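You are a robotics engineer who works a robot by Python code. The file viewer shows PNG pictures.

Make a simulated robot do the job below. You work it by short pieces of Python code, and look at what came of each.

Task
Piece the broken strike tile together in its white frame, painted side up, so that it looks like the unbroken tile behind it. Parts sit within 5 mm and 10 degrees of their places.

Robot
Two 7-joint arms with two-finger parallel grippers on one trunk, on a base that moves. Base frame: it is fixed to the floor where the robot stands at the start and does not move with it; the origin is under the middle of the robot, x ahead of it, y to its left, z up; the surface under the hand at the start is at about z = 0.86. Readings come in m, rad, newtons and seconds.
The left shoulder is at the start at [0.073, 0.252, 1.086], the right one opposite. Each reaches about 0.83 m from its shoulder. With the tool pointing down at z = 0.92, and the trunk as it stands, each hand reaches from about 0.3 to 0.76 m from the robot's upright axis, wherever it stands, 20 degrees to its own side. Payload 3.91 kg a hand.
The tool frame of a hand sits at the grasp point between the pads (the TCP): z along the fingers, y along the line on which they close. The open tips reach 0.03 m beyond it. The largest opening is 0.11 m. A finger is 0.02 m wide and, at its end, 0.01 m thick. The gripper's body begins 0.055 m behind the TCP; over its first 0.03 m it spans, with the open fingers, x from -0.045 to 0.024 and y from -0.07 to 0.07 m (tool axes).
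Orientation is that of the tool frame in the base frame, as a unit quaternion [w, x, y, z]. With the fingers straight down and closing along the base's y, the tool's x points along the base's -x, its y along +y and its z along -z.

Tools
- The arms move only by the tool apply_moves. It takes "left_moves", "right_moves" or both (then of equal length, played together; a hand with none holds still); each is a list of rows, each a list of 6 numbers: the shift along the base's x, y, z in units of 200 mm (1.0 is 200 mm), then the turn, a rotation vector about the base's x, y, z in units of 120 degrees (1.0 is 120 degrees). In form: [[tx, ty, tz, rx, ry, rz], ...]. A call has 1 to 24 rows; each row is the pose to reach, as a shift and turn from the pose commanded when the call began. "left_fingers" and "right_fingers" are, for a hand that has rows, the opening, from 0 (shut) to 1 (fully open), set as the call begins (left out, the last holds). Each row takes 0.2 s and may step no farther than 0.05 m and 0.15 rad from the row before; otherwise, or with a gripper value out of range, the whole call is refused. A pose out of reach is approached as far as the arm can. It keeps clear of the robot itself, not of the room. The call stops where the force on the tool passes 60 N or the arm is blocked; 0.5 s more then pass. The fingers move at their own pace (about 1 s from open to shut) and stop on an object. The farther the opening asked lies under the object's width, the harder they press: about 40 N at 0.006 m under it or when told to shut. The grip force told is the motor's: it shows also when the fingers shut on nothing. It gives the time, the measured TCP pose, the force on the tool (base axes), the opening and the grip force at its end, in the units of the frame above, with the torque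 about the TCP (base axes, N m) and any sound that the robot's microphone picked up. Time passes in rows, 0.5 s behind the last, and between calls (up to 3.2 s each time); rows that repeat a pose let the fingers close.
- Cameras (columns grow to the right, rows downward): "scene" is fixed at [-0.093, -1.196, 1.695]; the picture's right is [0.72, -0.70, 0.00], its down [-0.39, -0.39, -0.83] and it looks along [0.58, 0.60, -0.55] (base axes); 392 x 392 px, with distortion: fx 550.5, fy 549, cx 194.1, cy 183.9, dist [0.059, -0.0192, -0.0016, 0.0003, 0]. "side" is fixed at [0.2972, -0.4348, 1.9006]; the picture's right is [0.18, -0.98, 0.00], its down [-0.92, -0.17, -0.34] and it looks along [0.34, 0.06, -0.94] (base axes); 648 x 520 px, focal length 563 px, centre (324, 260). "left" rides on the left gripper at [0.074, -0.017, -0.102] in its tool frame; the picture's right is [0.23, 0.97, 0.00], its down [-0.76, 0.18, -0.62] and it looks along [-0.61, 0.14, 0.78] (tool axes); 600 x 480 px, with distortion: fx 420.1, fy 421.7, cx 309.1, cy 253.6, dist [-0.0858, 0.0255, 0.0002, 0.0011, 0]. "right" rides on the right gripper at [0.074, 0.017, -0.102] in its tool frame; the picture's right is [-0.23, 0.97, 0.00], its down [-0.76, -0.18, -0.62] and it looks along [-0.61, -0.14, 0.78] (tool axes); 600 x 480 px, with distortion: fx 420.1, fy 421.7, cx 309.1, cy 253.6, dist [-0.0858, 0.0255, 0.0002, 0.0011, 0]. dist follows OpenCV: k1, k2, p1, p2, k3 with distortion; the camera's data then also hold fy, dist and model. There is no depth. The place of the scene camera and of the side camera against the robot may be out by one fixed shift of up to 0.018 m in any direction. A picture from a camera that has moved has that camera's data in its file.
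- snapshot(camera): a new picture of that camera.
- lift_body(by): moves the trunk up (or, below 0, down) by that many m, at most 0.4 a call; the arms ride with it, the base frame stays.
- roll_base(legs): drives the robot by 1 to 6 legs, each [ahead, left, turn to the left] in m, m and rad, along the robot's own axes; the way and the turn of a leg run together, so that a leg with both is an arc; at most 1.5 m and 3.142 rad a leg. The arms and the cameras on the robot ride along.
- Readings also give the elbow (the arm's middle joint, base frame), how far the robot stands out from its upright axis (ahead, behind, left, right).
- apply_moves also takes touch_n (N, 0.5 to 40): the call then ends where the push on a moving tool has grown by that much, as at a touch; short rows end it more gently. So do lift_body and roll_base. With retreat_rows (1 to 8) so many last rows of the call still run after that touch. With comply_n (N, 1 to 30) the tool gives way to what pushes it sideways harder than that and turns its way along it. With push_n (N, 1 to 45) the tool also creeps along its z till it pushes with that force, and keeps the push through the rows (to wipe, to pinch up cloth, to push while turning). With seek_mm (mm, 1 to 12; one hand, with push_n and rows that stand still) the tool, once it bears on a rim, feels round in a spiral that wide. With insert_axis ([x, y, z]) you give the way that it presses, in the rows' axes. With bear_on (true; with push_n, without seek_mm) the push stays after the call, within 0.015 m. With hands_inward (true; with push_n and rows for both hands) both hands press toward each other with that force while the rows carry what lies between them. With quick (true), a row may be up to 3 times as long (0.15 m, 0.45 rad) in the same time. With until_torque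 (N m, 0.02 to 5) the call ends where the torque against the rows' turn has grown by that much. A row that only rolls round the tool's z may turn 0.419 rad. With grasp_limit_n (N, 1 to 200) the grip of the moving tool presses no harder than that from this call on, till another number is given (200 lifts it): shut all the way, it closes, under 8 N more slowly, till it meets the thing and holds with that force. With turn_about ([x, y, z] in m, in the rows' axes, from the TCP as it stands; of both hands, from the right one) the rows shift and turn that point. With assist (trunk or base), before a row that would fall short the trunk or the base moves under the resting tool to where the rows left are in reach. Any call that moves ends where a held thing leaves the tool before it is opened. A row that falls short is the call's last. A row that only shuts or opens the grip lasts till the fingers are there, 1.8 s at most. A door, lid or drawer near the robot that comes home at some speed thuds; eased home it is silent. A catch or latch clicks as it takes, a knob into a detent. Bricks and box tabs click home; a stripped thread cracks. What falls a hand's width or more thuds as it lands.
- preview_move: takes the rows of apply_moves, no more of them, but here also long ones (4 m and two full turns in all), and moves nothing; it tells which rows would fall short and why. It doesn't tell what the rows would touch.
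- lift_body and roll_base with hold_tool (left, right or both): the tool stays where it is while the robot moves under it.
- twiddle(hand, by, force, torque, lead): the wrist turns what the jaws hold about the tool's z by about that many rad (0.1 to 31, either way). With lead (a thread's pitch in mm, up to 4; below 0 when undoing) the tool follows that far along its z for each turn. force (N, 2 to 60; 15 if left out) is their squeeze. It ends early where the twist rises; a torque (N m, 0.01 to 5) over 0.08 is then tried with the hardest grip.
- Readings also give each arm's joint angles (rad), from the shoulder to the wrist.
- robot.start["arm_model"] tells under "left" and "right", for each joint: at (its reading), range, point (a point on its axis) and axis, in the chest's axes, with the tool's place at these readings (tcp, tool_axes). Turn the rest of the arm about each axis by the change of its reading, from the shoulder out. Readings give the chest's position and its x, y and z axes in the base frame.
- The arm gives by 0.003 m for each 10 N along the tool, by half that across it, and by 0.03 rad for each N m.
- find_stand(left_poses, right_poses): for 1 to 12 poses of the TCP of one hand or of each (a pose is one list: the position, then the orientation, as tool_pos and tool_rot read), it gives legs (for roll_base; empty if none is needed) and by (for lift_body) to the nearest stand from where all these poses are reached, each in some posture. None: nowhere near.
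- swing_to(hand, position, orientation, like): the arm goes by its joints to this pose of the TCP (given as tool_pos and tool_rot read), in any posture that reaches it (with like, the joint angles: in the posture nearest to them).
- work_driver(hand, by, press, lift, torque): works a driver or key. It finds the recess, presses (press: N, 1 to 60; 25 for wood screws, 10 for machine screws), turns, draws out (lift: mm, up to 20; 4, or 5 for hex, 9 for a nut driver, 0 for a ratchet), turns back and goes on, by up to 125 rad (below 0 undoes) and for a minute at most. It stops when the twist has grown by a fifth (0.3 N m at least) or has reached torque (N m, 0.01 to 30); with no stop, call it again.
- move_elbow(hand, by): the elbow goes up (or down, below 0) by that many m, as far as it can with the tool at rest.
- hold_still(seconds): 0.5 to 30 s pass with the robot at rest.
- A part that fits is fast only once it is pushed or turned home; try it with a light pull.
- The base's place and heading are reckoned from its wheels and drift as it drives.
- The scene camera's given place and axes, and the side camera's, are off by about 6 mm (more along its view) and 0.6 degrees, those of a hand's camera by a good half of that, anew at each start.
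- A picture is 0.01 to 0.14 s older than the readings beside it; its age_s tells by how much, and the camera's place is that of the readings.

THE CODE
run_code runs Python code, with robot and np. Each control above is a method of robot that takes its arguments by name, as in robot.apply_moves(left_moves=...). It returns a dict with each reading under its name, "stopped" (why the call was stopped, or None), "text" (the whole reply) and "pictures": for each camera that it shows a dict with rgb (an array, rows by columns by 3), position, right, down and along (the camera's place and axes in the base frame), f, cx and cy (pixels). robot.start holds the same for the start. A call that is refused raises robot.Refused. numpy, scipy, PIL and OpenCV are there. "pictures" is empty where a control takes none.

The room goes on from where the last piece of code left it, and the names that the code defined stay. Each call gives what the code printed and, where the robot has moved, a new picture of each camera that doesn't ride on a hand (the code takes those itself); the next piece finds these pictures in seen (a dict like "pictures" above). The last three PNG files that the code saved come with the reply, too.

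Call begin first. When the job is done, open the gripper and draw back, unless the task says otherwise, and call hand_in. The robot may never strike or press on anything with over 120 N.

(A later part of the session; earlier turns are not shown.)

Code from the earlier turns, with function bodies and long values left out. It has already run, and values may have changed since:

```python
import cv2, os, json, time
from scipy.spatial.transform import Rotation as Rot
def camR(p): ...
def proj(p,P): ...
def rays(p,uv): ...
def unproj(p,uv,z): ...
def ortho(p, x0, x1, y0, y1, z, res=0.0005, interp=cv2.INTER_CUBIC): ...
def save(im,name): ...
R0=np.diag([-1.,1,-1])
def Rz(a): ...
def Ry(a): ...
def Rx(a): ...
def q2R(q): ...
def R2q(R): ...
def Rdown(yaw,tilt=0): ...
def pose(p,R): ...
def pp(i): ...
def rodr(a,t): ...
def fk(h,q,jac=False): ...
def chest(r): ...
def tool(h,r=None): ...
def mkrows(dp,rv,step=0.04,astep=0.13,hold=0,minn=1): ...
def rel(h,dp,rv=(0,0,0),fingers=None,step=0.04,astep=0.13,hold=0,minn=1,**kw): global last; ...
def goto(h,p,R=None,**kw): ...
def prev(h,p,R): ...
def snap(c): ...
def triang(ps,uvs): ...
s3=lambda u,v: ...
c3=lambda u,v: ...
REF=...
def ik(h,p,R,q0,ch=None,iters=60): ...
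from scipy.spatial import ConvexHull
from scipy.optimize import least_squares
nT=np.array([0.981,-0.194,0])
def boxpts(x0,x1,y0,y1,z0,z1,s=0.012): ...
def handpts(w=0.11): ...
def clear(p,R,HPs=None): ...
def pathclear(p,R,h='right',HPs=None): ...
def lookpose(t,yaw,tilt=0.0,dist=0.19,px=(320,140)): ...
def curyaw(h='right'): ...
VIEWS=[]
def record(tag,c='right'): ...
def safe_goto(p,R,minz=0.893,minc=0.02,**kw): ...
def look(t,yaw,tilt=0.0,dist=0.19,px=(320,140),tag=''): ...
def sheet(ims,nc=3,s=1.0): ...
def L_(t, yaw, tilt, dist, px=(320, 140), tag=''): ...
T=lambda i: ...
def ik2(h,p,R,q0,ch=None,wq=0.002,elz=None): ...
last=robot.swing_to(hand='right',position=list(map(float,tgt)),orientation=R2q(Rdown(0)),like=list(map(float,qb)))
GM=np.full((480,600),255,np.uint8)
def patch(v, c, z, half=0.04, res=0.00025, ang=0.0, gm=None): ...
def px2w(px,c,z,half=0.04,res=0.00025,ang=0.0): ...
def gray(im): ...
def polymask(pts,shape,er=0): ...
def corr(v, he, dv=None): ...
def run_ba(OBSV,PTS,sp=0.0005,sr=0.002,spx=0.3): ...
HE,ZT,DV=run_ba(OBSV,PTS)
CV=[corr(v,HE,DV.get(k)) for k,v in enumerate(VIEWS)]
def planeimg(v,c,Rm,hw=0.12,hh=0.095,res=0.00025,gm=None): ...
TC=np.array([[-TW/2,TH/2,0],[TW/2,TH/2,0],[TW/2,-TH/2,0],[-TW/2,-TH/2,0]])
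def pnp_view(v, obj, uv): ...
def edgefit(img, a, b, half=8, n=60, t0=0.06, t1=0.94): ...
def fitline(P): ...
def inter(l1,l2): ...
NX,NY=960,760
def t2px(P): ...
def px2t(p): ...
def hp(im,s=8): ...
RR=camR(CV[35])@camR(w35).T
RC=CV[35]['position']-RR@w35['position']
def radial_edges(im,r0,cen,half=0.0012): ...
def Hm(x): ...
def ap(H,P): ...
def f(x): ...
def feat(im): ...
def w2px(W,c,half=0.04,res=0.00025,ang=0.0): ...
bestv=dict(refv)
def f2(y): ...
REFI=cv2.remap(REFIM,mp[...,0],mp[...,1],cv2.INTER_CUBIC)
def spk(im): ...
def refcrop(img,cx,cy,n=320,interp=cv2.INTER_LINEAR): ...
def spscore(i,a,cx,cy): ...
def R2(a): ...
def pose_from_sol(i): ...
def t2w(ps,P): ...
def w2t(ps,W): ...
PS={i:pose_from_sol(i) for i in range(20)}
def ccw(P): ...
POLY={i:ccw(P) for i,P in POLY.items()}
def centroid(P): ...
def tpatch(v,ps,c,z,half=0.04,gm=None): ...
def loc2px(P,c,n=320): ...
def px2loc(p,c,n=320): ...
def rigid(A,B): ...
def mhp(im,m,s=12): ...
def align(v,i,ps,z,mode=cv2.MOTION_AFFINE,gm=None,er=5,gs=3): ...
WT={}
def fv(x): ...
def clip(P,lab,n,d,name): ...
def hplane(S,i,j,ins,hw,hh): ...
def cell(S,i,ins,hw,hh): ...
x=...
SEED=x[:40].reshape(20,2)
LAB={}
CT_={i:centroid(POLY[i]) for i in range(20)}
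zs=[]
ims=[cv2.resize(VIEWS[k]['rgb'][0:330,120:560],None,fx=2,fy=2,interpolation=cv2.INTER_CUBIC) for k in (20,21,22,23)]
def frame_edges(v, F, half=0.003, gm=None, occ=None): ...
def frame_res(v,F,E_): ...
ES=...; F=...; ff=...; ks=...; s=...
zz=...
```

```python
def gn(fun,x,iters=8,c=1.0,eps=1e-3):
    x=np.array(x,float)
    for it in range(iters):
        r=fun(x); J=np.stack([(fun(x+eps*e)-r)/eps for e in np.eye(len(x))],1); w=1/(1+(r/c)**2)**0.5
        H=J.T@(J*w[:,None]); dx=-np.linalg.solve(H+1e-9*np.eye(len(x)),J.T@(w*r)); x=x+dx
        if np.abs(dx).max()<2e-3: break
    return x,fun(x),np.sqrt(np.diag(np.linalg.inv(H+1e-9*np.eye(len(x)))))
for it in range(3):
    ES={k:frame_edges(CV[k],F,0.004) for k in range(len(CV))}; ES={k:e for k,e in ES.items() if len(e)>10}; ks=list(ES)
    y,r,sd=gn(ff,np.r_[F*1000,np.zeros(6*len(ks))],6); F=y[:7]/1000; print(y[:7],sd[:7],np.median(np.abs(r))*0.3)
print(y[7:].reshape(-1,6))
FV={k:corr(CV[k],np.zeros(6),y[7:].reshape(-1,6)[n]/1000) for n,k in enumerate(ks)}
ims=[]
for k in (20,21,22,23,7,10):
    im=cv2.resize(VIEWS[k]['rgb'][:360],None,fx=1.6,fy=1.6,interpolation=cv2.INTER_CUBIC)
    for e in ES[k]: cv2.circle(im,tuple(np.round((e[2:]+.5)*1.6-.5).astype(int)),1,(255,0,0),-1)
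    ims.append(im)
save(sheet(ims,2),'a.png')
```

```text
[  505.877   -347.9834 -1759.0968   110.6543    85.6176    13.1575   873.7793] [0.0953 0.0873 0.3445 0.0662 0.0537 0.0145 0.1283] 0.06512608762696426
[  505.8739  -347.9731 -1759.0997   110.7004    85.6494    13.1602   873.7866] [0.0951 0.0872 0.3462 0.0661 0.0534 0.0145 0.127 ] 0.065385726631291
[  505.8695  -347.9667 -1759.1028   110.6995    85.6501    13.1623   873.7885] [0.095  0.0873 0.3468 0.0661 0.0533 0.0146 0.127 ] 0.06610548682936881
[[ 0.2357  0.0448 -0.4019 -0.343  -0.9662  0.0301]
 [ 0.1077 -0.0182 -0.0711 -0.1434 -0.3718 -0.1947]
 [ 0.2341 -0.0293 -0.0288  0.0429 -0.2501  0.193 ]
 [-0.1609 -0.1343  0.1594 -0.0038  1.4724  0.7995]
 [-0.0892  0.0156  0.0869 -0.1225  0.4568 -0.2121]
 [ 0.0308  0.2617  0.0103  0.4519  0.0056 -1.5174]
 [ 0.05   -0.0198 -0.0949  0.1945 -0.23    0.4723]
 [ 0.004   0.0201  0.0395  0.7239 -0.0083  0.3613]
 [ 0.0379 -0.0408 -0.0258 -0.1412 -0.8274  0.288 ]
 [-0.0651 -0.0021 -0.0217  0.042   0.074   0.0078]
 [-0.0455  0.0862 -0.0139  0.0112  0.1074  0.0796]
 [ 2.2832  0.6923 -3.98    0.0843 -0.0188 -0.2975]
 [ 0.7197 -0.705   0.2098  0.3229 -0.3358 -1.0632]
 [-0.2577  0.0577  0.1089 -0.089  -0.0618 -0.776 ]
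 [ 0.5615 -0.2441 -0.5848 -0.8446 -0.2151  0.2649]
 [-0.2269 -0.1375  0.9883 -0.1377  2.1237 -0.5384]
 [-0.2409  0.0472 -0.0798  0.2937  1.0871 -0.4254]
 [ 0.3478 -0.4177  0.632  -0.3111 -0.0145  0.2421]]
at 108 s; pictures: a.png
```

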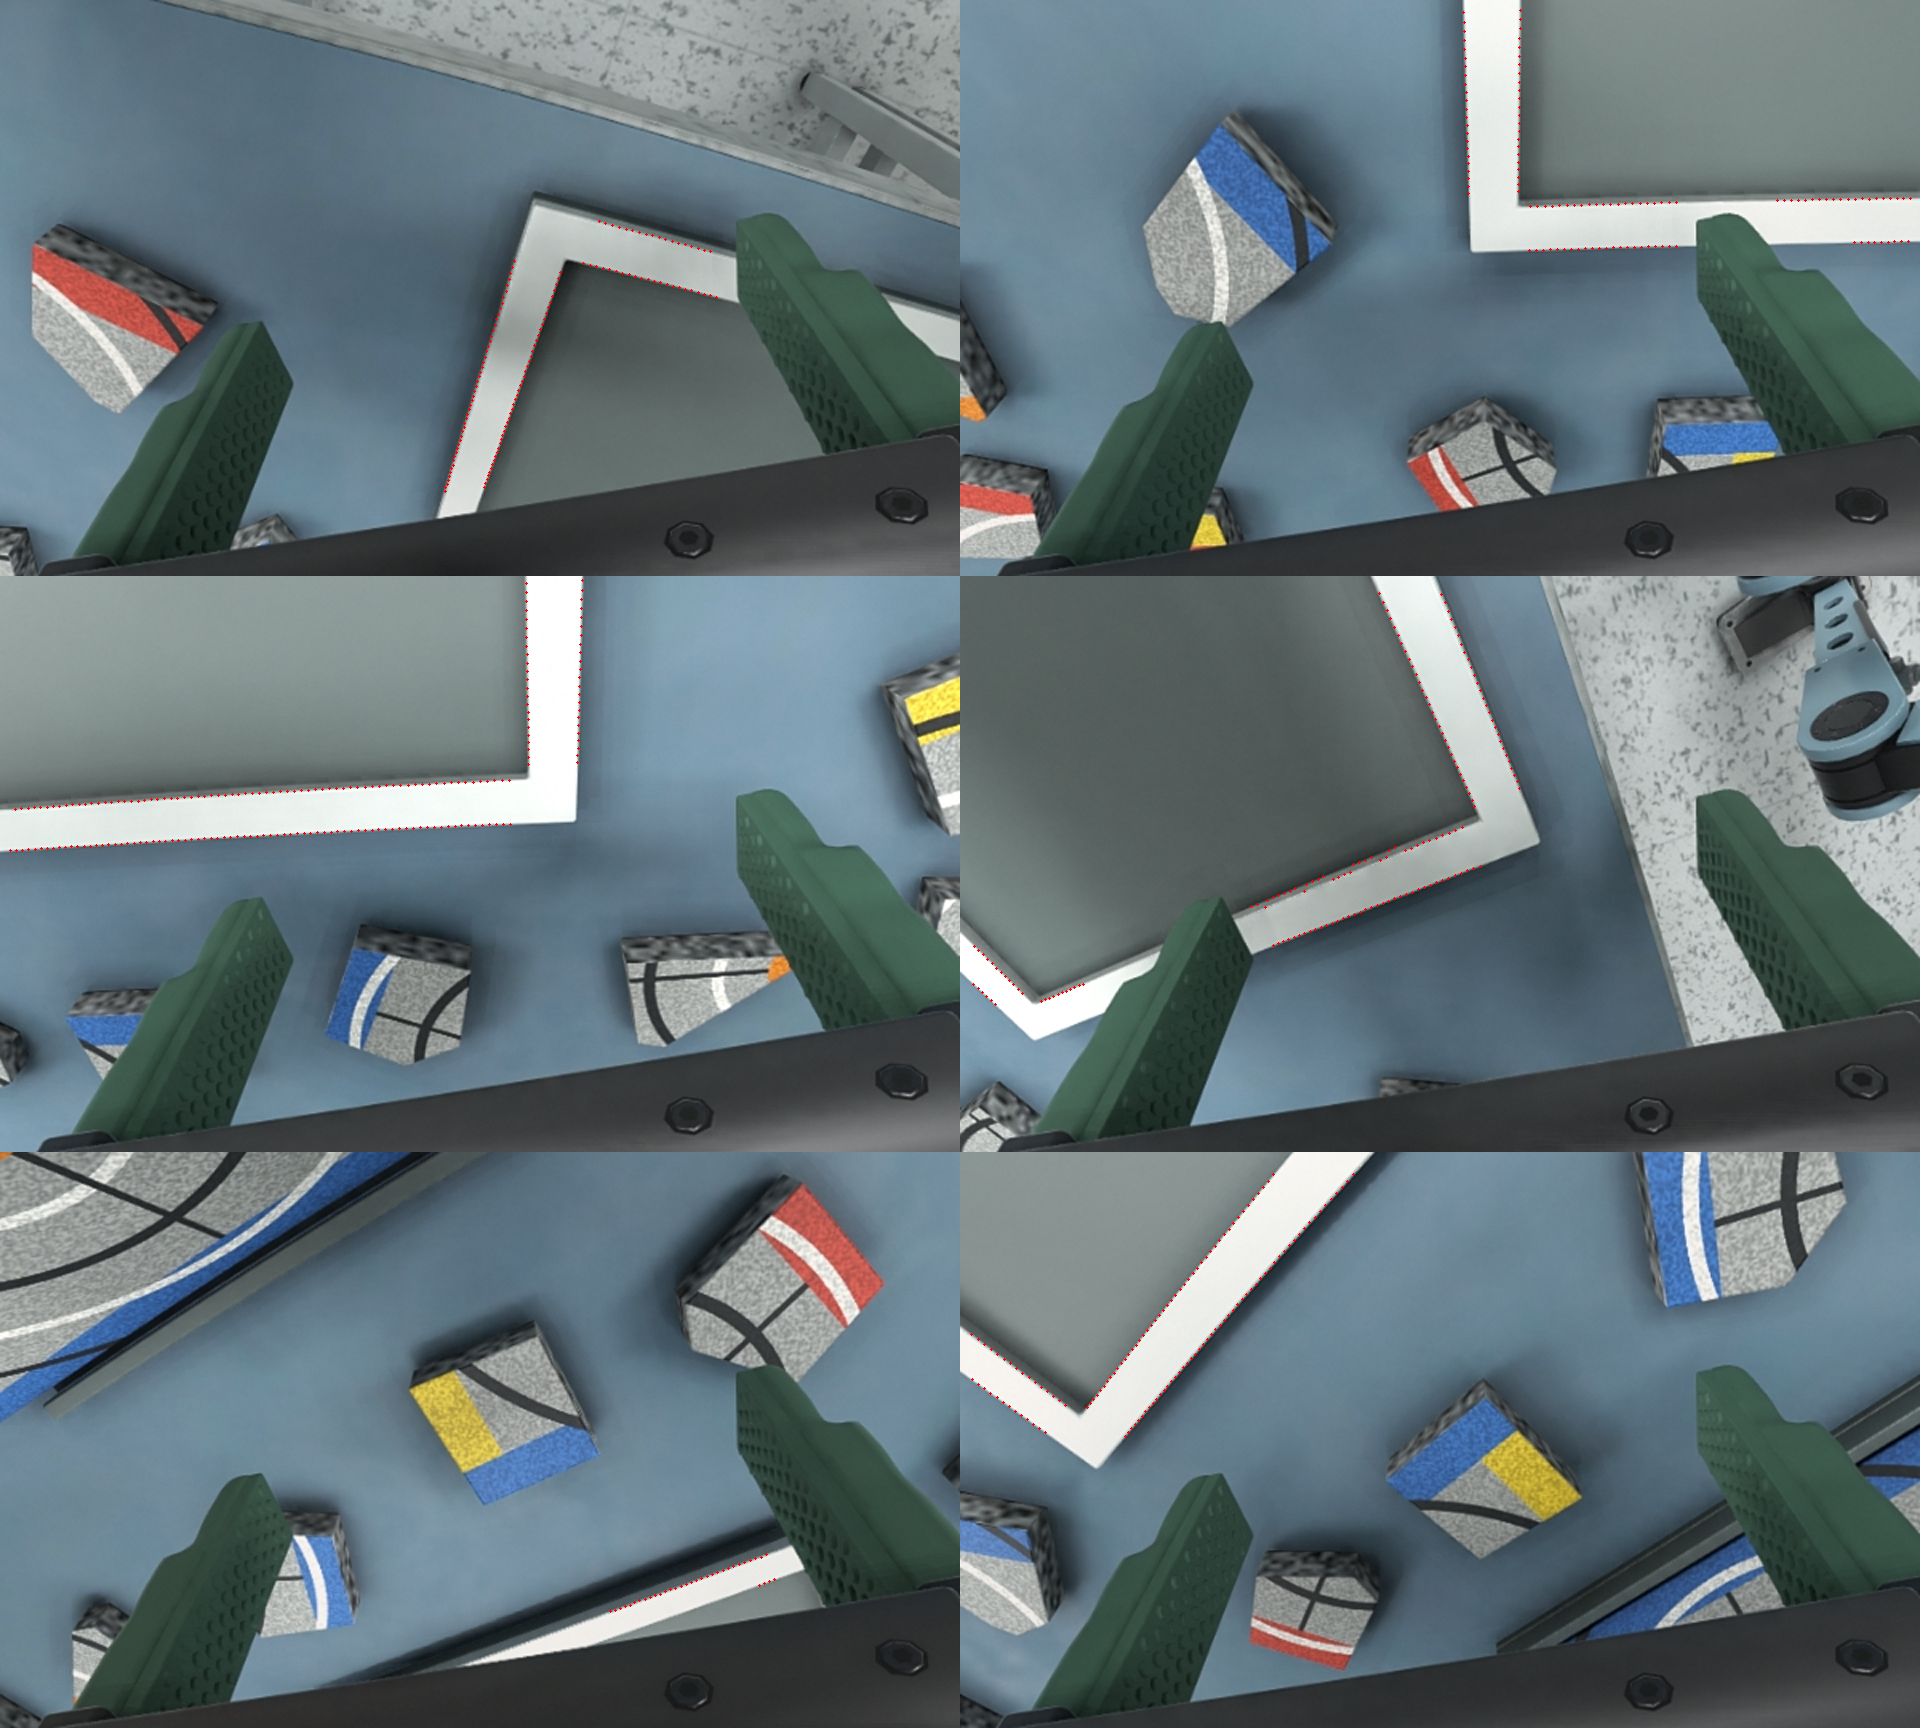

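```python
REF[:]=TC@RR.T+RC
obs=np.r_[REF,REF[:2]+nT*0.02,np.c_[(REF[:2]+nT*0.06)[:,:2],[0.86,0.86]],REF[2:]-nT*0.025]
OBS=ConvexHull(obs).equations
def settle(t=0.6):
    global last
    last=robot.hold_still(seconds=t); return last
def view(tag=''):
    v=record(tag); return corr(v,HE)
def coarse(v,i,ps,z,rad=0.008,gm=None,dangs=(0,)):
    c=CT_[i]; n=int(round(0.08/0.0005)); pm=polymask((loc2px(POLY[i],c)+.5)/2-.5,(160,160),3)
    rf=cv2.resize(refcrop(REFI,*c),None,fx=.5,fy=.5,interpolation=cv2.INTER_AREA)
    rf=mhp(rf,pm,8)*(pm>0); best=(-1,ps); e=int(rad/0.0005)
    for da in dangs:
        p2=np.r_[t2w(ps,c)-R2(ps[2]+da)@c,ps[2]+da]
        im,m=patch(v,t2w(p2,c),z,half=0.04+e*0.0005,res=0.0005,ang=p2[2]+np.pi/2,gm=gm)
        a=mhp(im,m,8)*(m>0)
        cc=cv2.matchTemplate(a.astype(np.float32),rf.astype(np.float32),cv2.TM_CCORR)/np.sqrt(np.maximum(cv2.matchTemplate((a*a).astype(np.float32),(pm>0).astype(np.float32),cv2.TM_CCORR),1e-3)*(rf**2).sum())
        _,mx,_,loc=cv2.minMaxLoc(cc)
        if mx>best[0]: best=(mx,np.r_[p2[:2]+R2(p2[2])@[(loc[0]-e)*0.0005,-(loc[1]-e)*0.0005],p2[2]])
    return best
def find(v,i,ps,z,rad=0.006,gm=None,dangs=(0,)):
    mx,ps=coarse(v,i,ps,z,rad,gm,dangs); a=None
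    for it in range(2):
        a=align(v,i,ps,z,gm=gm)
        if a is None: return None
        ps=a['ps']
    return a
L_(T(11),0,0,0.185,(400,140),tag='t'); settle()
def meas():
    v=view('t'); O=[];U=[]
    for i in (11,12):
        a=find(v,i,PS[i],ZT); O.append(np.c_[t2w(PS[i],a['T']),np.full(len(a['T']),ZT)]); U.append(a['uv'])
    O=np.concatenate(O);U=np.concatenate(U)
    def fr(y): return np.r_[((proj(corr(v,np.zeros(6),y/1000),O)-U)/1.0).ravel(),y[3:5]/1.5]
    y,r,sd=gn(fr,np.zeros(6),4)
    return v['tp']*1000,y,v['tp']*1000+y[:3],curyaw()*1000,curyaw()*1000+y[5]
m0=meas(); print(m0)
for d in [(0,0,0),(0,0,0),(.5,0,0),(.5,0,0),(-.5,0,0),(0,.5,0),(0,.5,0),(0,-1,0),(0,0,-3),(0,0,-3),(0,0,6),(-3,0,0),(3,0,0)]:
    rel('right',np.array(d)/1000,hold=2); settle(); m=meas()
    print(d,'read',(m[0]-m0[0]).round(2),'seen',(m[2]-m0[2]).round(2),'yaw',round(m[3]-m0[3],1),round(m[4]-m0[4],1),'err',m[1].round(2)); m0=m
```

```text
t 0 0 [ 0.6818 -0.4662  0.9383] [2.274, 0.974, -1.714, 1.286, 1.665, -1.592, 0.304]
(array([ 682. , -465.9,  938.2]), array([ 1.5803, -0.5815, -0.2074, -0.5373, -0.273 , -0.6391]), array([ 683.5803, -466.4815,  937.9926]), np.float64(2.001999327325741), np.float64(1.362907400673085))
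(0, 0, 0) read [ 0.  -0.1  0.1] seen [ 0.1  -0.02  0.06] yaw 0.0 0.1 err [ 1.68 -0.5  -0.24 -0.53 -0.26 -0.56]
(0, 0, 0) read [ 0.   0.1 -0.1] seen [ 0.01  0.03 -0.  ] yaw 0.0 0.0 err [ 1.69 -0.57 -0.15 -0.54 -0.28 -0.55]
(0.5, 0, 0) read [0. 0. 0.] seen [-0.   -0.01 -0.  ] yaw 0.0 -0.0 err [ 1.69 -0.58 -0.15 -0.54 -0.28 -0.56]
(0.5, 0, 0) read [-0.4 -1.4 -0.3] seen [-2.41 -1.05  0.41] yaw 0.0 -1.1 err [-0.32 -0.23  0.56 -0.39 -0.27 -1.64]
(-0.5, 0, 0) read [0.9 1.9 0.1] seen [1.04 2.46 0.37] yaw 0.0 0.6 err [-0.18  0.32  0.84 -0.52 -0.39 -1.06]
(0, 0.5, 0) read [-0.2  0.3  0.7] seen [-0.12 -0.09  0.41] yaw 0.0 -1.7 err [-0.1  -0.06  0.55 -0.64 -0.1  -2.77]
(0, 0.5, 0) read [0.  0.1 0. ] seen [ 0.01  0.03 -0.02] yaw 0.0 -0.0 err [-0.09 -0.13  0.53 -0.65 -0.09 -2.78]
(0, -1, 0) read [-0.5 -0.3 -0.6] seen [-0.62 -0.61 -0.73] yaw 0.0 2.2 err [-0.21 -0.44  0.41 -0.5  -0.15 -0.62]
(0, 0, -3) read [ 1.5 -1.5 -2.9] seen [ 1.12 -1.92 -3.02] yaw 0.0 -1.0 err [-0.58 -0.86  0.29 -0.43 -0.21 -1.57]
(0, 0, -3) read [-1.7  0.6 -2. ] seen [-1.06  2.22 -1.91] yaw 0.0 0.2 err [ 0.05  0.76  0.38 -0.39 -0.14 -1.39]
(0, 0, 6) read [-1.4 -0.8  5.4] seen [-2.62 -0.01  5.76] yaw -2.0 -0.7 err [-1.17  1.55  0.74 -0.23 -0.44 -0.13]
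(-3, 0, 0) read [-1.4  1.   1.1] seen [-0.65 -0.88  0.07] yaw 2.0 1.8 err [-0.42 -0.33 -0.29 -0.44 -0.28 -0.37]
(3, 0, 0) read [ 3.1 -0.7 -0.8] seen [ 3.68 -1.5   0.39] yaw 0.0 0.4 err [ 0.16 -1.14  0.89 -0.51 -0.21  0.07]
at 128 s; pictures: scene, side
```

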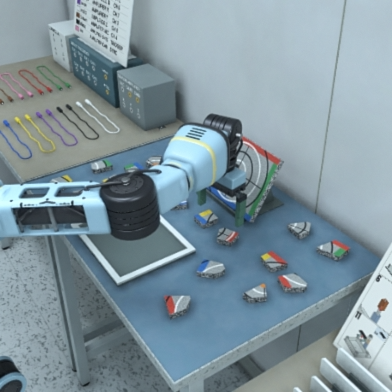

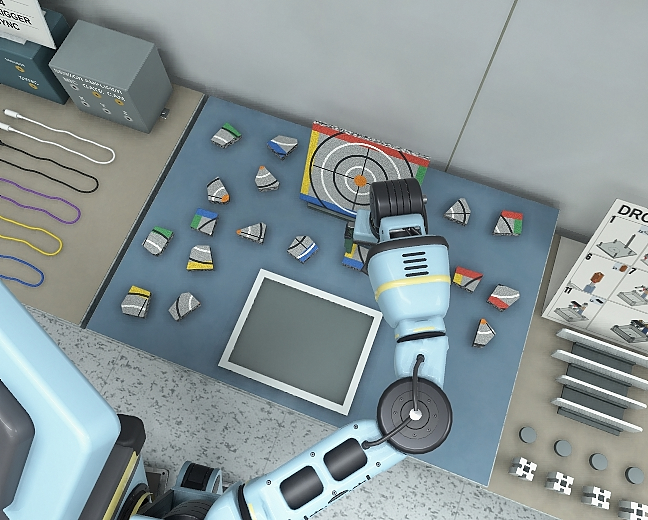

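```python
def trial(name,fn,n=6):
    global m0
    D=[];Rd=[]
    for k in range(n):
        d=fn(k); settle(0.5); m=meas()
        D.append(np.r_[m[2]-m0[2]-d,m[4]-m0[4]]); Rd.append(np.r_[m[0]-m0[0]-d,np.array(last['chest position'])*1000]); m0=m
    print(name,'t',last['t']); print(np.c_[D,Rd].round(2))
def mv(d,**kw):
    rel('right',np.array(d)/1000,**kw); return np.array(d,float)
t0=time.time()
trial('one row 1mm z',lambda k:mv((0,0,[1,-1][k%2])))
trial('0.3mm z',lambda k:mv((0,0,0.3)),8)
trial('touch 3mm',lambda k:mv((0,0,[-3,3][k%2]),touch_n=5))
trial('slow 3mm',lambda k:mv((0,0,[-3,3][k%2]),minn=15))
trial('still rows',lambda k:mv((0,0,0),minn=10),3)
trial('fingers',lambda k:mv((0,0,0),minn=4,fingers=[0.95,1][k%2]),4)
print(time.time()-t0)
```

```text
one row 1mm z t 132.8
[[  -0.72    0.78   -0.97    0.14   -0.6    -0.7     0.    154.2   -21.6  1097.8 ]
 [   0.64    1.72    1.16    0.58    0.2     1.6     1.2   154.2   -21.6  1097.8 ]
 [  -0.04   -0.09   -0.98   -0.01    0.     -0.1    -1.    154.2   -21.6  1097.8 ]
 [   0.93   -1.71   -0.75    0.3     0.8    -0.3    -1.4   154.2   -21.7  1097.8 ]
 [  -0.76   -0.3    -0.41   -2.66   -0.9    -1.5     0.5   154.2   -21.6  1097.8 ]
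 [   0.02    0.07    0.97    0.04    0.      0.      1.    154.2   -21.6  1097.8 ]]
0.3mm z t 139.5
[[  -0.02   -0.03   -0.3    -0.01    0.      0.     -0.3   154.2   -21.6  1097.8 ]
 [   0.28   -0.84    0.22    0.8     0.8     0.6     0.5   154.2   -21.6  1097.8 ]
 [   0.03    0.06   -0.33    0.01    0.      0.     -0.3   154.2   -21.6  1097.8 ]
 [  -0.01   -0.02   -0.3     0.      0.      0.     -0.3   154.2   -21.6  1097.8 ]
 [  -0.01   -0.02   -0.3    -0.02    0.      0.     -0.3   154.2   -21.6  1097.8 ]
 [   0.      0.01   -0.3     0.02    0.      0.     -0.3   154.2   -21.6  1097.8 ]
 [  -0.7     0.36    2.48   -0.22    0.1     0.1     1.1   154.2   -21.6  1097.8 ]
 [   0.01    0.05   -0.34   -0.02    0.      0.     -0.4   154.2   -21.6  1097.8 ]]
touch 3mm t 146.4
[[  -0.53    0.05   -1.48    3.05   -0.6    -0.2    -0.6   154.2   -21.7  1097.8 ]
 [   1.87    1.14    2.46   -1.95    0.2     0.2     1.4   154.2   -21.6  1097.8 ]
 [  -2.51   -0.52   -3.33    1.44   -0.5    -0.5    -2.5   154.2   -21.6  1097.8 ]
 [  -0.18   -0.7     1.22   -2.11   -0.7     0.2     0.4   152.2   -21.4  1099.6 ]
 [   0.23    1.4     0.77   -0.48   -0.2     1.4     1.9   152.2   -21.4  1099.6 ]
 [   1.29    0.27   -0.19    1.24    1.8     0.3    -1.2   152.2   -21.3  1099.6 ]]
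slow 3mm t 168.2
[[  -0.9     0.66   -0.95   -0.28   -1.3    -0.3    -0.4   152.2   -21.4  1099.6 ]
 [   1.18   -1.16    0.53   -1.49    0.8    -0.2     0.7   152.2   -21.3  1099.6 ]
 [  -0.73   -1.36   -0.29    3.03   -0.3    -0.3    -0.7   152.2   -21.3  1099.6 ]
 [   0.16    1.69   -0.2    -2.04   -0.2    -0.6     0.3   152.2   -21.3  1099.6 ]
 [   0.17    1.14   -0.47    0.58    0.4     0.8     0.7   152.2   -21.3  1099.6 ]
 [  -1.58   -1.44    0.91    0.44   -1.      0.8    -0.1   152.2   -21.3  1099.6 ]]
still rows t 176.0
[[  -0.13   -0.04   -0.03   -0.01   -0.1     0.     -0.1   152.2   -21.3  1099.6 ]
 [  -0.      0.01    0.     -0.      0.      0.      0.    152.2   -21.3  1099.6 ]
 [   0.01   -0.01   -0.      0.03    0.      0.      0.    152.2   -21.3  1099.6 ]]
fingers t 182.9
[[   1.67    1.13    0.56    1.38    1.2    -0.9     1.    152.2   -21.3  1099.6 ]
 [  -0.02   -0.04   -0.01   -0.01    0.      0.      0.    152.2   -21.3  1099.6 ]
 [   0.01    0.01   -0.      0.      0.      0.      0.    152.2   -21.3  1099.6 ]
 [   0.      0.      0.      0.01    0.      0.      0.    152.2   -21.3  1099.6 ]]
115.84974598884583
at 183 s; pictures: scene, side
```

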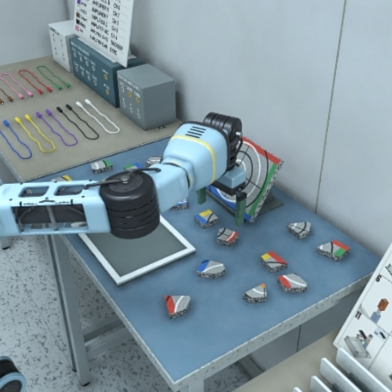

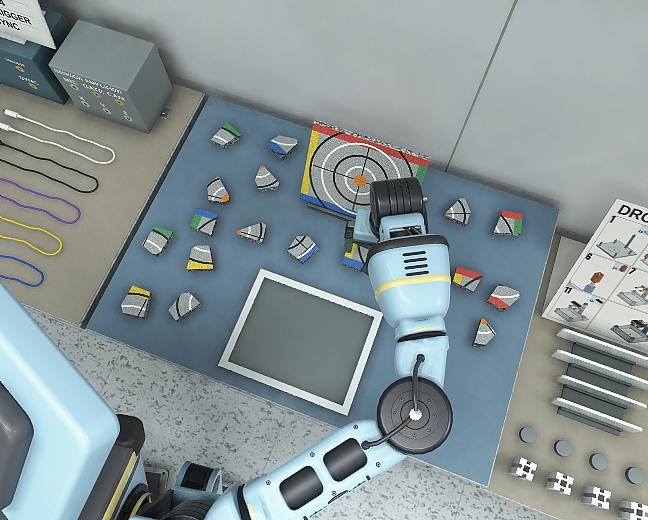

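```python
CTs=np.array([v['tR'].T@(v['position']-v['tp']) for v in VIEWS]); print(CTs.mean(0),CTs.std(0))
CRs=Rot.from_matrix([v['tR'].T@camR(v) for v in VIEWS]); CRm=CRs.mean(); print((CRm.inv()*CRs).as_rotvec().std(0))
CT=CTs.mean(0); CR=CRm.as_matrix()
CTc=CT+CR@HE[:3]; CRc=CR@Rot.from_rotvec(HE[3:]).as_matrix(); print(CTc)
def tcp_of(v):
    R=camR(v)@CRc.T; return v['position']-R@CTc,R
def meas_v(v):
    O=[];U=[]
    for i in (11,12):
        a=find(v,i,PS[i],ZT); O.append(np.c_[t2w(PS[i],a['T']),np.full(len(a['T']),ZT)]); U.append(a['uv'])
    O=np.concatenate(O);U=np.concatenate(U)
    def fr(y): return np.r_[((proj(corr(v,np.zeros(6),y/1000),O)-U)/1.0).ravel(),y[3:5]/1.5]
    y,r,sd=gn(fr,np.zeros(6),4); w=corr(v,np.zeros(6),y/1000); p,R=tcp_of(w)
    return np.r_[p,Rot.from_matrix(R@R0.T).as_rotvec()]*1000
ts=[v for v in VIEWS if v['tag']=='t'][1:]
cmd=[(0,0,0),(0,0,0),(0,0,0),(.5,0,0),(.5,0,0),(-.5,0,0),(0,.5,0),(0,.5,0),(0,-1,0),(0,0,-3),(0,0,-3),(0,0,6),(-3,0,0),(3,0,0)]+[(0,0,1),(0,0,-1)]*3+[(0,0,.3)]*8+[(0,0,-3),(0,0,3)]*6+[(0,0,0)]*7
cum=np.cumsum(cmd,0); print(len(ts),len(cum))
M=np.array([meas_v(corr(v,HE)) for v in ts])
for k in range(len(ts)): print(cum[k],(M[k,:3]-M[0,:3]).round(2),'err',(M[k,:3]-M[0,:3]-cum[k]).round(2),M[k,3:].round(1),'read-seen',(ts[k]['tp']*1000-M[k,:3]).round(1))
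```

```text
[ 0.0737  0.0175 -0.1014] [0.001  0.0009 0.0008]
[0.001  0.0014 0.0013]
[ 0.0779  0.0186 -0.1077]
47 47
[0. 0. 0.] [0. 0. 0.] err [0. 0. 0.] [ 2.9 -2.3  2.3] read-seen [ 0.6  1.1 -0.3]
[0. 0. 0.] [-0.01 -0.02  0.06] err [-0.01 -0.02  0.06] [ 3.  -2.2  2.3] read-seen [ 0.6  1.1 -0.2]
[0. 0. 0.] [0.01 0.01 0.06] err [0.01 0.01 0.06] [ 3.  -2.3  2.4] read-seen [ 0.6  1.1 -0.3]
[0.5 0.  0. ] [-0.   -0.    0.05] err [-0.5  -0.    0.05] [ 3.  -2.2  2.3] read-seen [ 0.6  1.1 -0.3]
[1. 0. 0.] [1.24 0.11 0.11] err [0.24 0.11 0.11] [ 2.3 -2.6  2. ] read-seen [-1.  -0.4 -0.7]
[0.5 0.  0. ] [0.81 0.7  0.06] err [0.31 0.7  0.06] [ 2.8 -1.1  2.1] read-seen [ 0.3  0.9 -0.5]
[0.5 0.5 0. ] [-0.06  1.36  0.09] err [-0.56  0.86  0.09] [ 2.7 -3.9  2.2] read-seen [1.  0.6 0.1]
[0.5 1.  0. ] [-0.06  1.4   0.07] err [-0.56  0.4   0.07] [ 2.7 -3.9  2.3] read-seen [1.  0.6 0.2]
[0.5 0.  0. ] [0.72 0.68 0.1 ] err [0.22 0.68 0.1 ] [ 2.5 -3.3  2.3] read-seen [-0.3  1.1 -0.5]
[ 0.5  0.  -3. ] [ 0.03  0.02 -2.44] err [-0.47  0.02  0.56] [ 2.5 -3.   2.2] read-seen [ 1.9  0.2 -0.8]
[ 0.5  0.  -6. ] [ 0.22  0.34 -5.59] err [-0.28  0.34  0.41] [ 1.8 -3.5  2. ] read-seen [-0.   0.5  0.3]
[0.5 0.  0. ] [-0.41  0.81 -0.03] err [-0.91  0.81 -0.03] [ 1.9 -1.1  1.7] read-seen [-0.8 -0.8  0.2]
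[-2.5  0.   0. ] [-3.2   0.35  0.33] err [-0.7   0.35  0.33] [ 2.5 -2.4  2.1] read-seen [0.6 0.7 0.9]
[0.5 0.  0. ] [0.47 0.18 0.41] err [-0.03  0.18  0.41] [ 2.8 -2.3  2.4] read-seen [0.  0.2 0. ]
[0.5 0.  1. ] [0.54 0.19 1.48] err [0.04 0.19 0.48] [ 1.9 -1.5  1.8] read-seen [-0.6 -0.6 -0.1]
[0.5 0.  0. ] [0.48 0.2  0.46] err [-0.02  0.2   0.46] [ 2.5 -3.1  2.4] read-seen [-0.4  1.   1.2]
[0.5 0.  1. ] [0.44 0.1  0.48] err [-0.06  0.1  -0.52] [ 2.6 -3.1  2.2] read-seen [-0.3  1.   1.1]
[0.5 0.  0. ] [ 0.58  0.12 -0.53] err [ 0.08  0.12 -0.53] [ 2.9 -2.4  2.5] read-seen [ 0.3  0.7 -0.2]
[0.5 0.  1. ] [0.58 0.12 0.52] err [ 0.08  0.12 -0.48] [ 2.4 -1.8  2. ] read-seen [-0.6 -0.8  0.2]
[0.5 0.  0. ] [0.61 0.2  0.49] err [0.11 0.2  0.49] [ 2.4 -1.8  2.2] read-seen [-0.6 -0.9  0.2]
[0.5 0.  0.3] [0.59 0.17 0.49] err [0.09 0.17 0.19] [ 2.4 -1.7  2.1] read-seen [-0.6 -0.8  0.2]
[0.5 0.  0.6] [0.53 0.15 1.56] err [0.03 0.15 0.96] [ 2.2 -2.5  2. ] read-seen [ 0.3 -0.2 -0. ]
[0.5 0.  0.9] [0.56 0.22 1.53] err [0.06 0.22 0.63] [ 2.2 -2.5  2.2] read-seen [ 0.3 -0.3  0. ]
[0.5 0.  1.2] [0.55 0.19 1.53] err [0.05 0.19 0.33] [ 2.2 -2.4  2.1] read-seen [ 0.3 -0.3  0. ]
[0.5 0.  1.5] [0.54 0.17 1.53] err [0.04 0.17 0.03] [ 2.2 -2.5  2.1] read-seen [ 0.3 -0.2  0. ]
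[0.5 0.  1.8] [0.54 0.18 1.53] err [ 0.04  0.18 -0.27] [ 2.2 -2.4  2.1] read-seen [ 0.3 -0.2  0. ]
[0.5 0.  2.1] [0.58 0.18 2.57] err [0.08 0.18 0.47] [ 1.8 -1.9  1.9] read-seen [ 0.3 -0.1  0.4]
[0.5 0.  2.4] [0.59 0.24 2.53] err [0.09 0.24 0.13] [ 1.8 -1.9  2. ] read-seen [ 0.3 -0.2  0.3]
[ 0.5  0.  -0.6] [ 0.56  0.21 -0.51] err [0.06 0.21 0.09] [ 2.1 -2.4  2. ] read-seen [-0.2 -0.4 -0.3]
[0.5 0.  2.4] [ 0.1  -0.27  2.57] err [-0.4  -0.27  0.17] [ 1.6 -2.7  1.8] read-seen [0.4 0.3 1.1]
[ 0.5  0.  -0.6] [ 0.27 -0.22 -0.79] err [-0.23 -0.22 -0.19] [ 3.4 -2.5  2.5] read-seen [-0.3 -0.2 -1.1]
[0.5 0.  2.4] [0.05 0.28 2.3 ] err [-0.45  0.28 -0.1 ] [ 2.5 -2.   2.1] read-seen [-0.7 -0.5 -0.8]
[ 0.5  0.  -0.6] [ 0.02  0.33 -0.71] err [-0.48  0.33 -0.11] [ 2.5 -2.3  2.3] read-seen [-0.9  0.8  1.1]
[0.5 0.  2.4] [0.71 1.02 2.76] err [0.21 1.02 0.36] [ 2.  -1.7  1.9] read-seen [ 0.2  0.4 -0.5]
[ 0.5  0.  -0.6] [-0.08  0.28 -0.37] err [-0.58  0.28  0.23] [ 1.2 -1.8  1.6] read-seen [-0.3  0.9 -0.8]
[0.5 0.  2.4] [-0.04  0.19  2.75] err [-0.54  0.19  0.35] [ 2.2 -2.   1.9] read-seen [ 0.5  0.7 -0.2]
[ 0.5  0.  -0.6] [ 0.24  0.36 -0.3 ] err [-0.26  0.36  0.3 ] [ 2.6 -2.5  2.1] read-seen [-0.1  0.3 -0.9]
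[0.5 0.  2.4] [0.2  0.4  2.74] err [-0.3   0.4   0.34] [ 2.5 -3.   2.3] read-seen [-0.3 -0.4 -0.6]
[ 0.5  0.  -0.6] [ 0.07  0.22 -0.44] err [-0.43  0.22  0.16] [ 3.4 -3.   2.5] read-seen [0.2 0.6 0.3]
[0.5 0.  2.4] [0.15 0.3  2.68] err [-0.35  0.3   0.28] [ 2.4 -2.9  2.2] read-seen [-0.8  1.3  0.1]
[0.5 0.  2.4] [0.12 0.26 2.64] err [-0.38  0.26  0.24] [ 2.4 -2.8  2.2] read-seen [-0.9  1.4 -0. ]
[0.5 0.  2.4] [0.12 0.27 2.64] err [-0.38  0.27  0.24] [ 2.4 -2.8  2.2] read-seen [-0.9  1.4 -0. ]
[0.5 0.  2.4] [0.13 0.26 2.64] err [-0.37  0.26  0.24] [ 2.4 -2.8  2.2] read-seen [-0.9  1.4 -0. ]
[0.5 0.  2.4] [0.19 0.32 3.65] err [-0.31  0.32  1.25] [ 2.  -2.1  2.1] read-seen [ 0.2  0.4 -0. ]
[0.5 0.  2.4] [0.17 0.28 3.63] err [-0.33  0.28  1.23] [ 2. -2.  2.] read-seen [ 0.2  0.5 -0. ]
[0.5 0.  2.4] [0.18 0.29 3.63] err [-0.32  0.29  1.23] [ 2. -2.  2.] read-seen [ 0.2  0.4 -0. ]
[0.5 0.  2.4] [0.18 0.29 3.63] err [-0.32  0.29  1.23] [ 2. -2.  2.] read-seen [ 0.2  0.4 -0. ]
at 183 s; pictures: none, as the robot has not moved
```

```python
# rescale the reference to exactly 220 x 170
sx,sy=110/110.07,85/85.21
REFI=cv2.warpAffine(REFI,np.array([[sx,0,(1-sx)*(NX-1)/2],[0,sy,(1-sy)*(NY-1)/2]]),(NX,NY),flags=cv2.INTER_CUBIC)
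SEED=SEED*[sx,sy]
for i in range(20): POLY[i],LAB[i]=cell(SEED,i,0.00055,0.11,0.085)
CT_={i:centroid(POLY[i]) for i in range(20)}
def avgview(v):
    # nominal camera pose from the mean of the two noisy readings
    Rc=camR(v)@CR.T; pc=v['position']-Rc@CT
    R=Rot.from_matrix([Rc,v['tR']]).mean().as_matrix(); p=(pc+v['tp'])/2
    w=dict(v); w['tp']=p; w['tR']=R; w['position']=p+R@CT; M=R@CR; w['right'],w['down'],w['along']=M[:,0],M[:,1],M[:,2]
    return w
def visible(v,i,ps,z,gm=None):
    W=t2w(ps,CT_[i]+(POLY[i]-CT_[i])*0.6); W=np.r_[W,[t2w(ps,CT_[i])]]; uv=proj(v,np.c_[W,np.full(len(W),z)])
    ok=(uv>0).all(1)&(uv[:,0]<599)&(uv[:,1]<479); g_=GM if gm is None else gm
    return np.mean([o and g_[int(b),int(a)]>0 for o,(a,b) in zip(ok,uv)])
t0=time.time()
AV=[avgview(v) for v in VIEWS[:43]]; MEAS={}
for k,v0 in enumerate(AV):
    v=corr(v0,HE); ms=[]
    for i in range(20):
        if visible(v,i,PS[i],ZT)<0.8 or np.linalg.norm(v['position'][:2]-t2w(PS[i],CT_[i]))>0.22: continue
        a=find(v,i,PS[i],ZT,0.004)
        if a and a['cc']>0.93 and a['vis']>0.7:
            sel=np.linspace(0,len(a['T'])-1,8).astype(int); ms.append((i,a['T'][sel],a['uv'][sel]))
    E_=frame_edges(v,F,0.003)
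    MEAS[k]=(ms,E_[::3] if len(E_)>20 else E_[:0])
print(time.time()-t0,{k:([m[0] for m in ms],len(e)) for k,(ms,e) in MEAS.items()})
def vres(k,g,d):
    v=corr(corr(AV[k],g[:6]/1000),np.zeros(6),d/1000); ms,E_=MEAS[k]; r=[]
    for i,Tt,uv in ms:
        pp_=g[14+3*i:17+3*i]/1000; W=(Tt-CT_[i])@R2(pp_[2]).T+pp_[:2]
        r.append(((proj(v,np.c_[W,np.full(len(W),g[6]/1000)])-uv)/0.25).ravel())
    if len(E_): r.append(frame_res(v,g[7:14]/1000,E_)/0.2)
    return np.concatenate(r+[d[:3]/0.45,d[3:]/0.8])
g=np.r_[HE,ZT,F,np.concatenate([np.r_[t2w(PS[i],CT_[i]),PS[i][2]] for i in range(20)])]*1000; Dv=np.zeros((len(AV),6)); ng=len(g)
for it in range(6):
    N=ng+Dv.size; H=np.eye(N)*1e-6; b=np.zeros(N); tot=[]
    for k in range(len(AV)):
        idx=list(range(14))+[14+3*m[0]+j for m in MEAS[k][0] for j in range(3)]
        r=vres(k,g,Dv[k]); J=[(vres(k,g+1e-3*np.eye(ng)[j],Dv[k])-r)/1e-3 for j in idx]+[(vres(k,g,Dv[k]+1e-3*e)-r)/1e-3 for e in np.eye(6)]
        J=np.stack(J,1); w=1/np.sqrt(1+(r/2)**2); ii=np.array(idx+list(range(ng+6*k,ng+6*k+6)))
        H[np.ix_(ii,ii)]+=J.T@(J*w[:,None]); b[ii]+=J.T@(w*r); tot.append(r)
    dx=-np.linalg.solve(H,b); g+=dx[:ng]; Dv+=dx[ng:].reshape(-1,6)
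print(g[:14]); print(np.sqrt(np.diag(np.linalg.inv(H)))[:14]); print(Dv.std(0),np.median(np.abs(np.concatenate(tot))))
```

```text
17.211142778396606 {0: ([12, 15], 0), 1: ([11, 12], 0), 2: ([10, 11], 0), 3: ([11, 12, 17], 83), 4: ([11, 12], 41), 5: ([11], 21), 6: ([10, 11], 26), 7: ([11, 12], 14), 8: ([11, 12], 28), 9: ([11, 12], 0), 10: ([10, 11, 12], 44), 11: ([11, 12], 48), 12: ([11, 12], 67), 13: ([12, 17], 17), 14: ([12], 0), 15: ([15, 16], 0), 16: ([15, 16], 0), 17: ([16, 18], 0), 18: ([17], 23), 19: ([19], 0), 20: ([19], 45), 21: ([17], 41), 22: ([5, 10], 66), 23: ([], 55), 24: ([], 173), 25: ([7, 9], 44), 26: ([5, 10], 0), 27: ([4, 7], 16), 28: ([8, 9], 0), 29: ([6, 7], 0), 30: ([3, 4, 5], 0), 31: ([3], 0), 32: ([2], 0), 33: ([0, 2], 0), 34: ([0, 1, 2], 0), 35: ([], 0), 36: ([], 0), 37: ([], 0), 38: ([], 0), 39: ([], 0), 40: ([13], 0), 41: ([11, 12], 0), 42: ([11, 12], 0)}
[    0.0106     0.1086    -6.9206     1.4385    -2.7902    -0.5722   874.2805   505.4885  -347.9553 -1758.6379   110.8359    85.7486    13.1972   872.8256]
[0.1475 0.517  0.6107 0.4073 0.4644 0.406  0.7803 0.1343 0.1325 0.4917 0.054  0.0485 0.0152 0.7815]
[0.3298 0.4449 0.4344 0.2828 0.2393 0.5097] 0.20688715146889056
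at 183 s; pictures: none, as the robot has not moved
```

```python
HE=g[:6]/1000; ZT=g[6]/1000; F=g[7:14]/1000
for i in range(20):
    pp_=g[14+3*i:17+3*i]/1000
    if i!=14: PS[i]=np.r_[pp_[:2]-R2(pp_[2])@CT_[i],pp_[2]]
CTc=CT+CR@HE[:3]; CRc=CR@Rot.from_rotvec(HE[3:]).as_matrix(); print(CTc)
TV=dict(VIEWS[0]); TV['position']=CTc; TV['right'],TV['down'],TV['along']=CRc[:,0],CRc[:,1],CRc[:,2]
def box(x0,x1,y0,y1,z0,z1): return np.array([[x,y,z] for x in(x0,x1) for y in(y0,y1) for z in(z0,z1)])
def fingerboxes(w,m=0.0):
    B=[]
    for s in(1,-1):
        B.append(box(-.010-m,.010+m,s*(w/2-m),s*(w/2+.010+m),-0.055,.030+m)); B.append(box(-.011-m,.011+m,s*(w/2),s*(w/2+.019+m),-0.055,.005+m))
    return B
def gmask(w,m=0.0012):
    M=np.full((480,600),255,np.uint8)
    for B in fingerboxes(w,m): cv2.fillConvexPoly(M,cv2.convexHull(np.round(proj(TV,B)).astype(np.int32)),0)
    cv2.fillPoly(M,[np.array([(0,360),(150,336),(600,258),(600,480),(0,480)])],0)
    return M
def view(tag=''): return corr(avgview(record(tag)),HE)
ims=[]
for fo in (1.0,0.4,0.15):
    rel('right',(0,0,0),fingers=fo,minn=6); v=view('g'); im=cv2.resize(v['rgb'][:360],None,fx=1.6,fy=1.6,interpolation=cv2.INTER_CUBIC); print(v['w'])
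    for B in fingerboxes(v['w']): cv2.polylines(im,[cv2.convexHull(np.round((proj(TV,B)+.5)*1.6-.5).astype(np.int32))],True,(255,0,0),1)
    ims.append(im)
save(sheet(ims,2),'a.png')
```

```text
[ 0.0778  0.0185 -0.1069]
0.1099
0.0444
0.0163
at 188 s; pictures: scene, side, a.png
```

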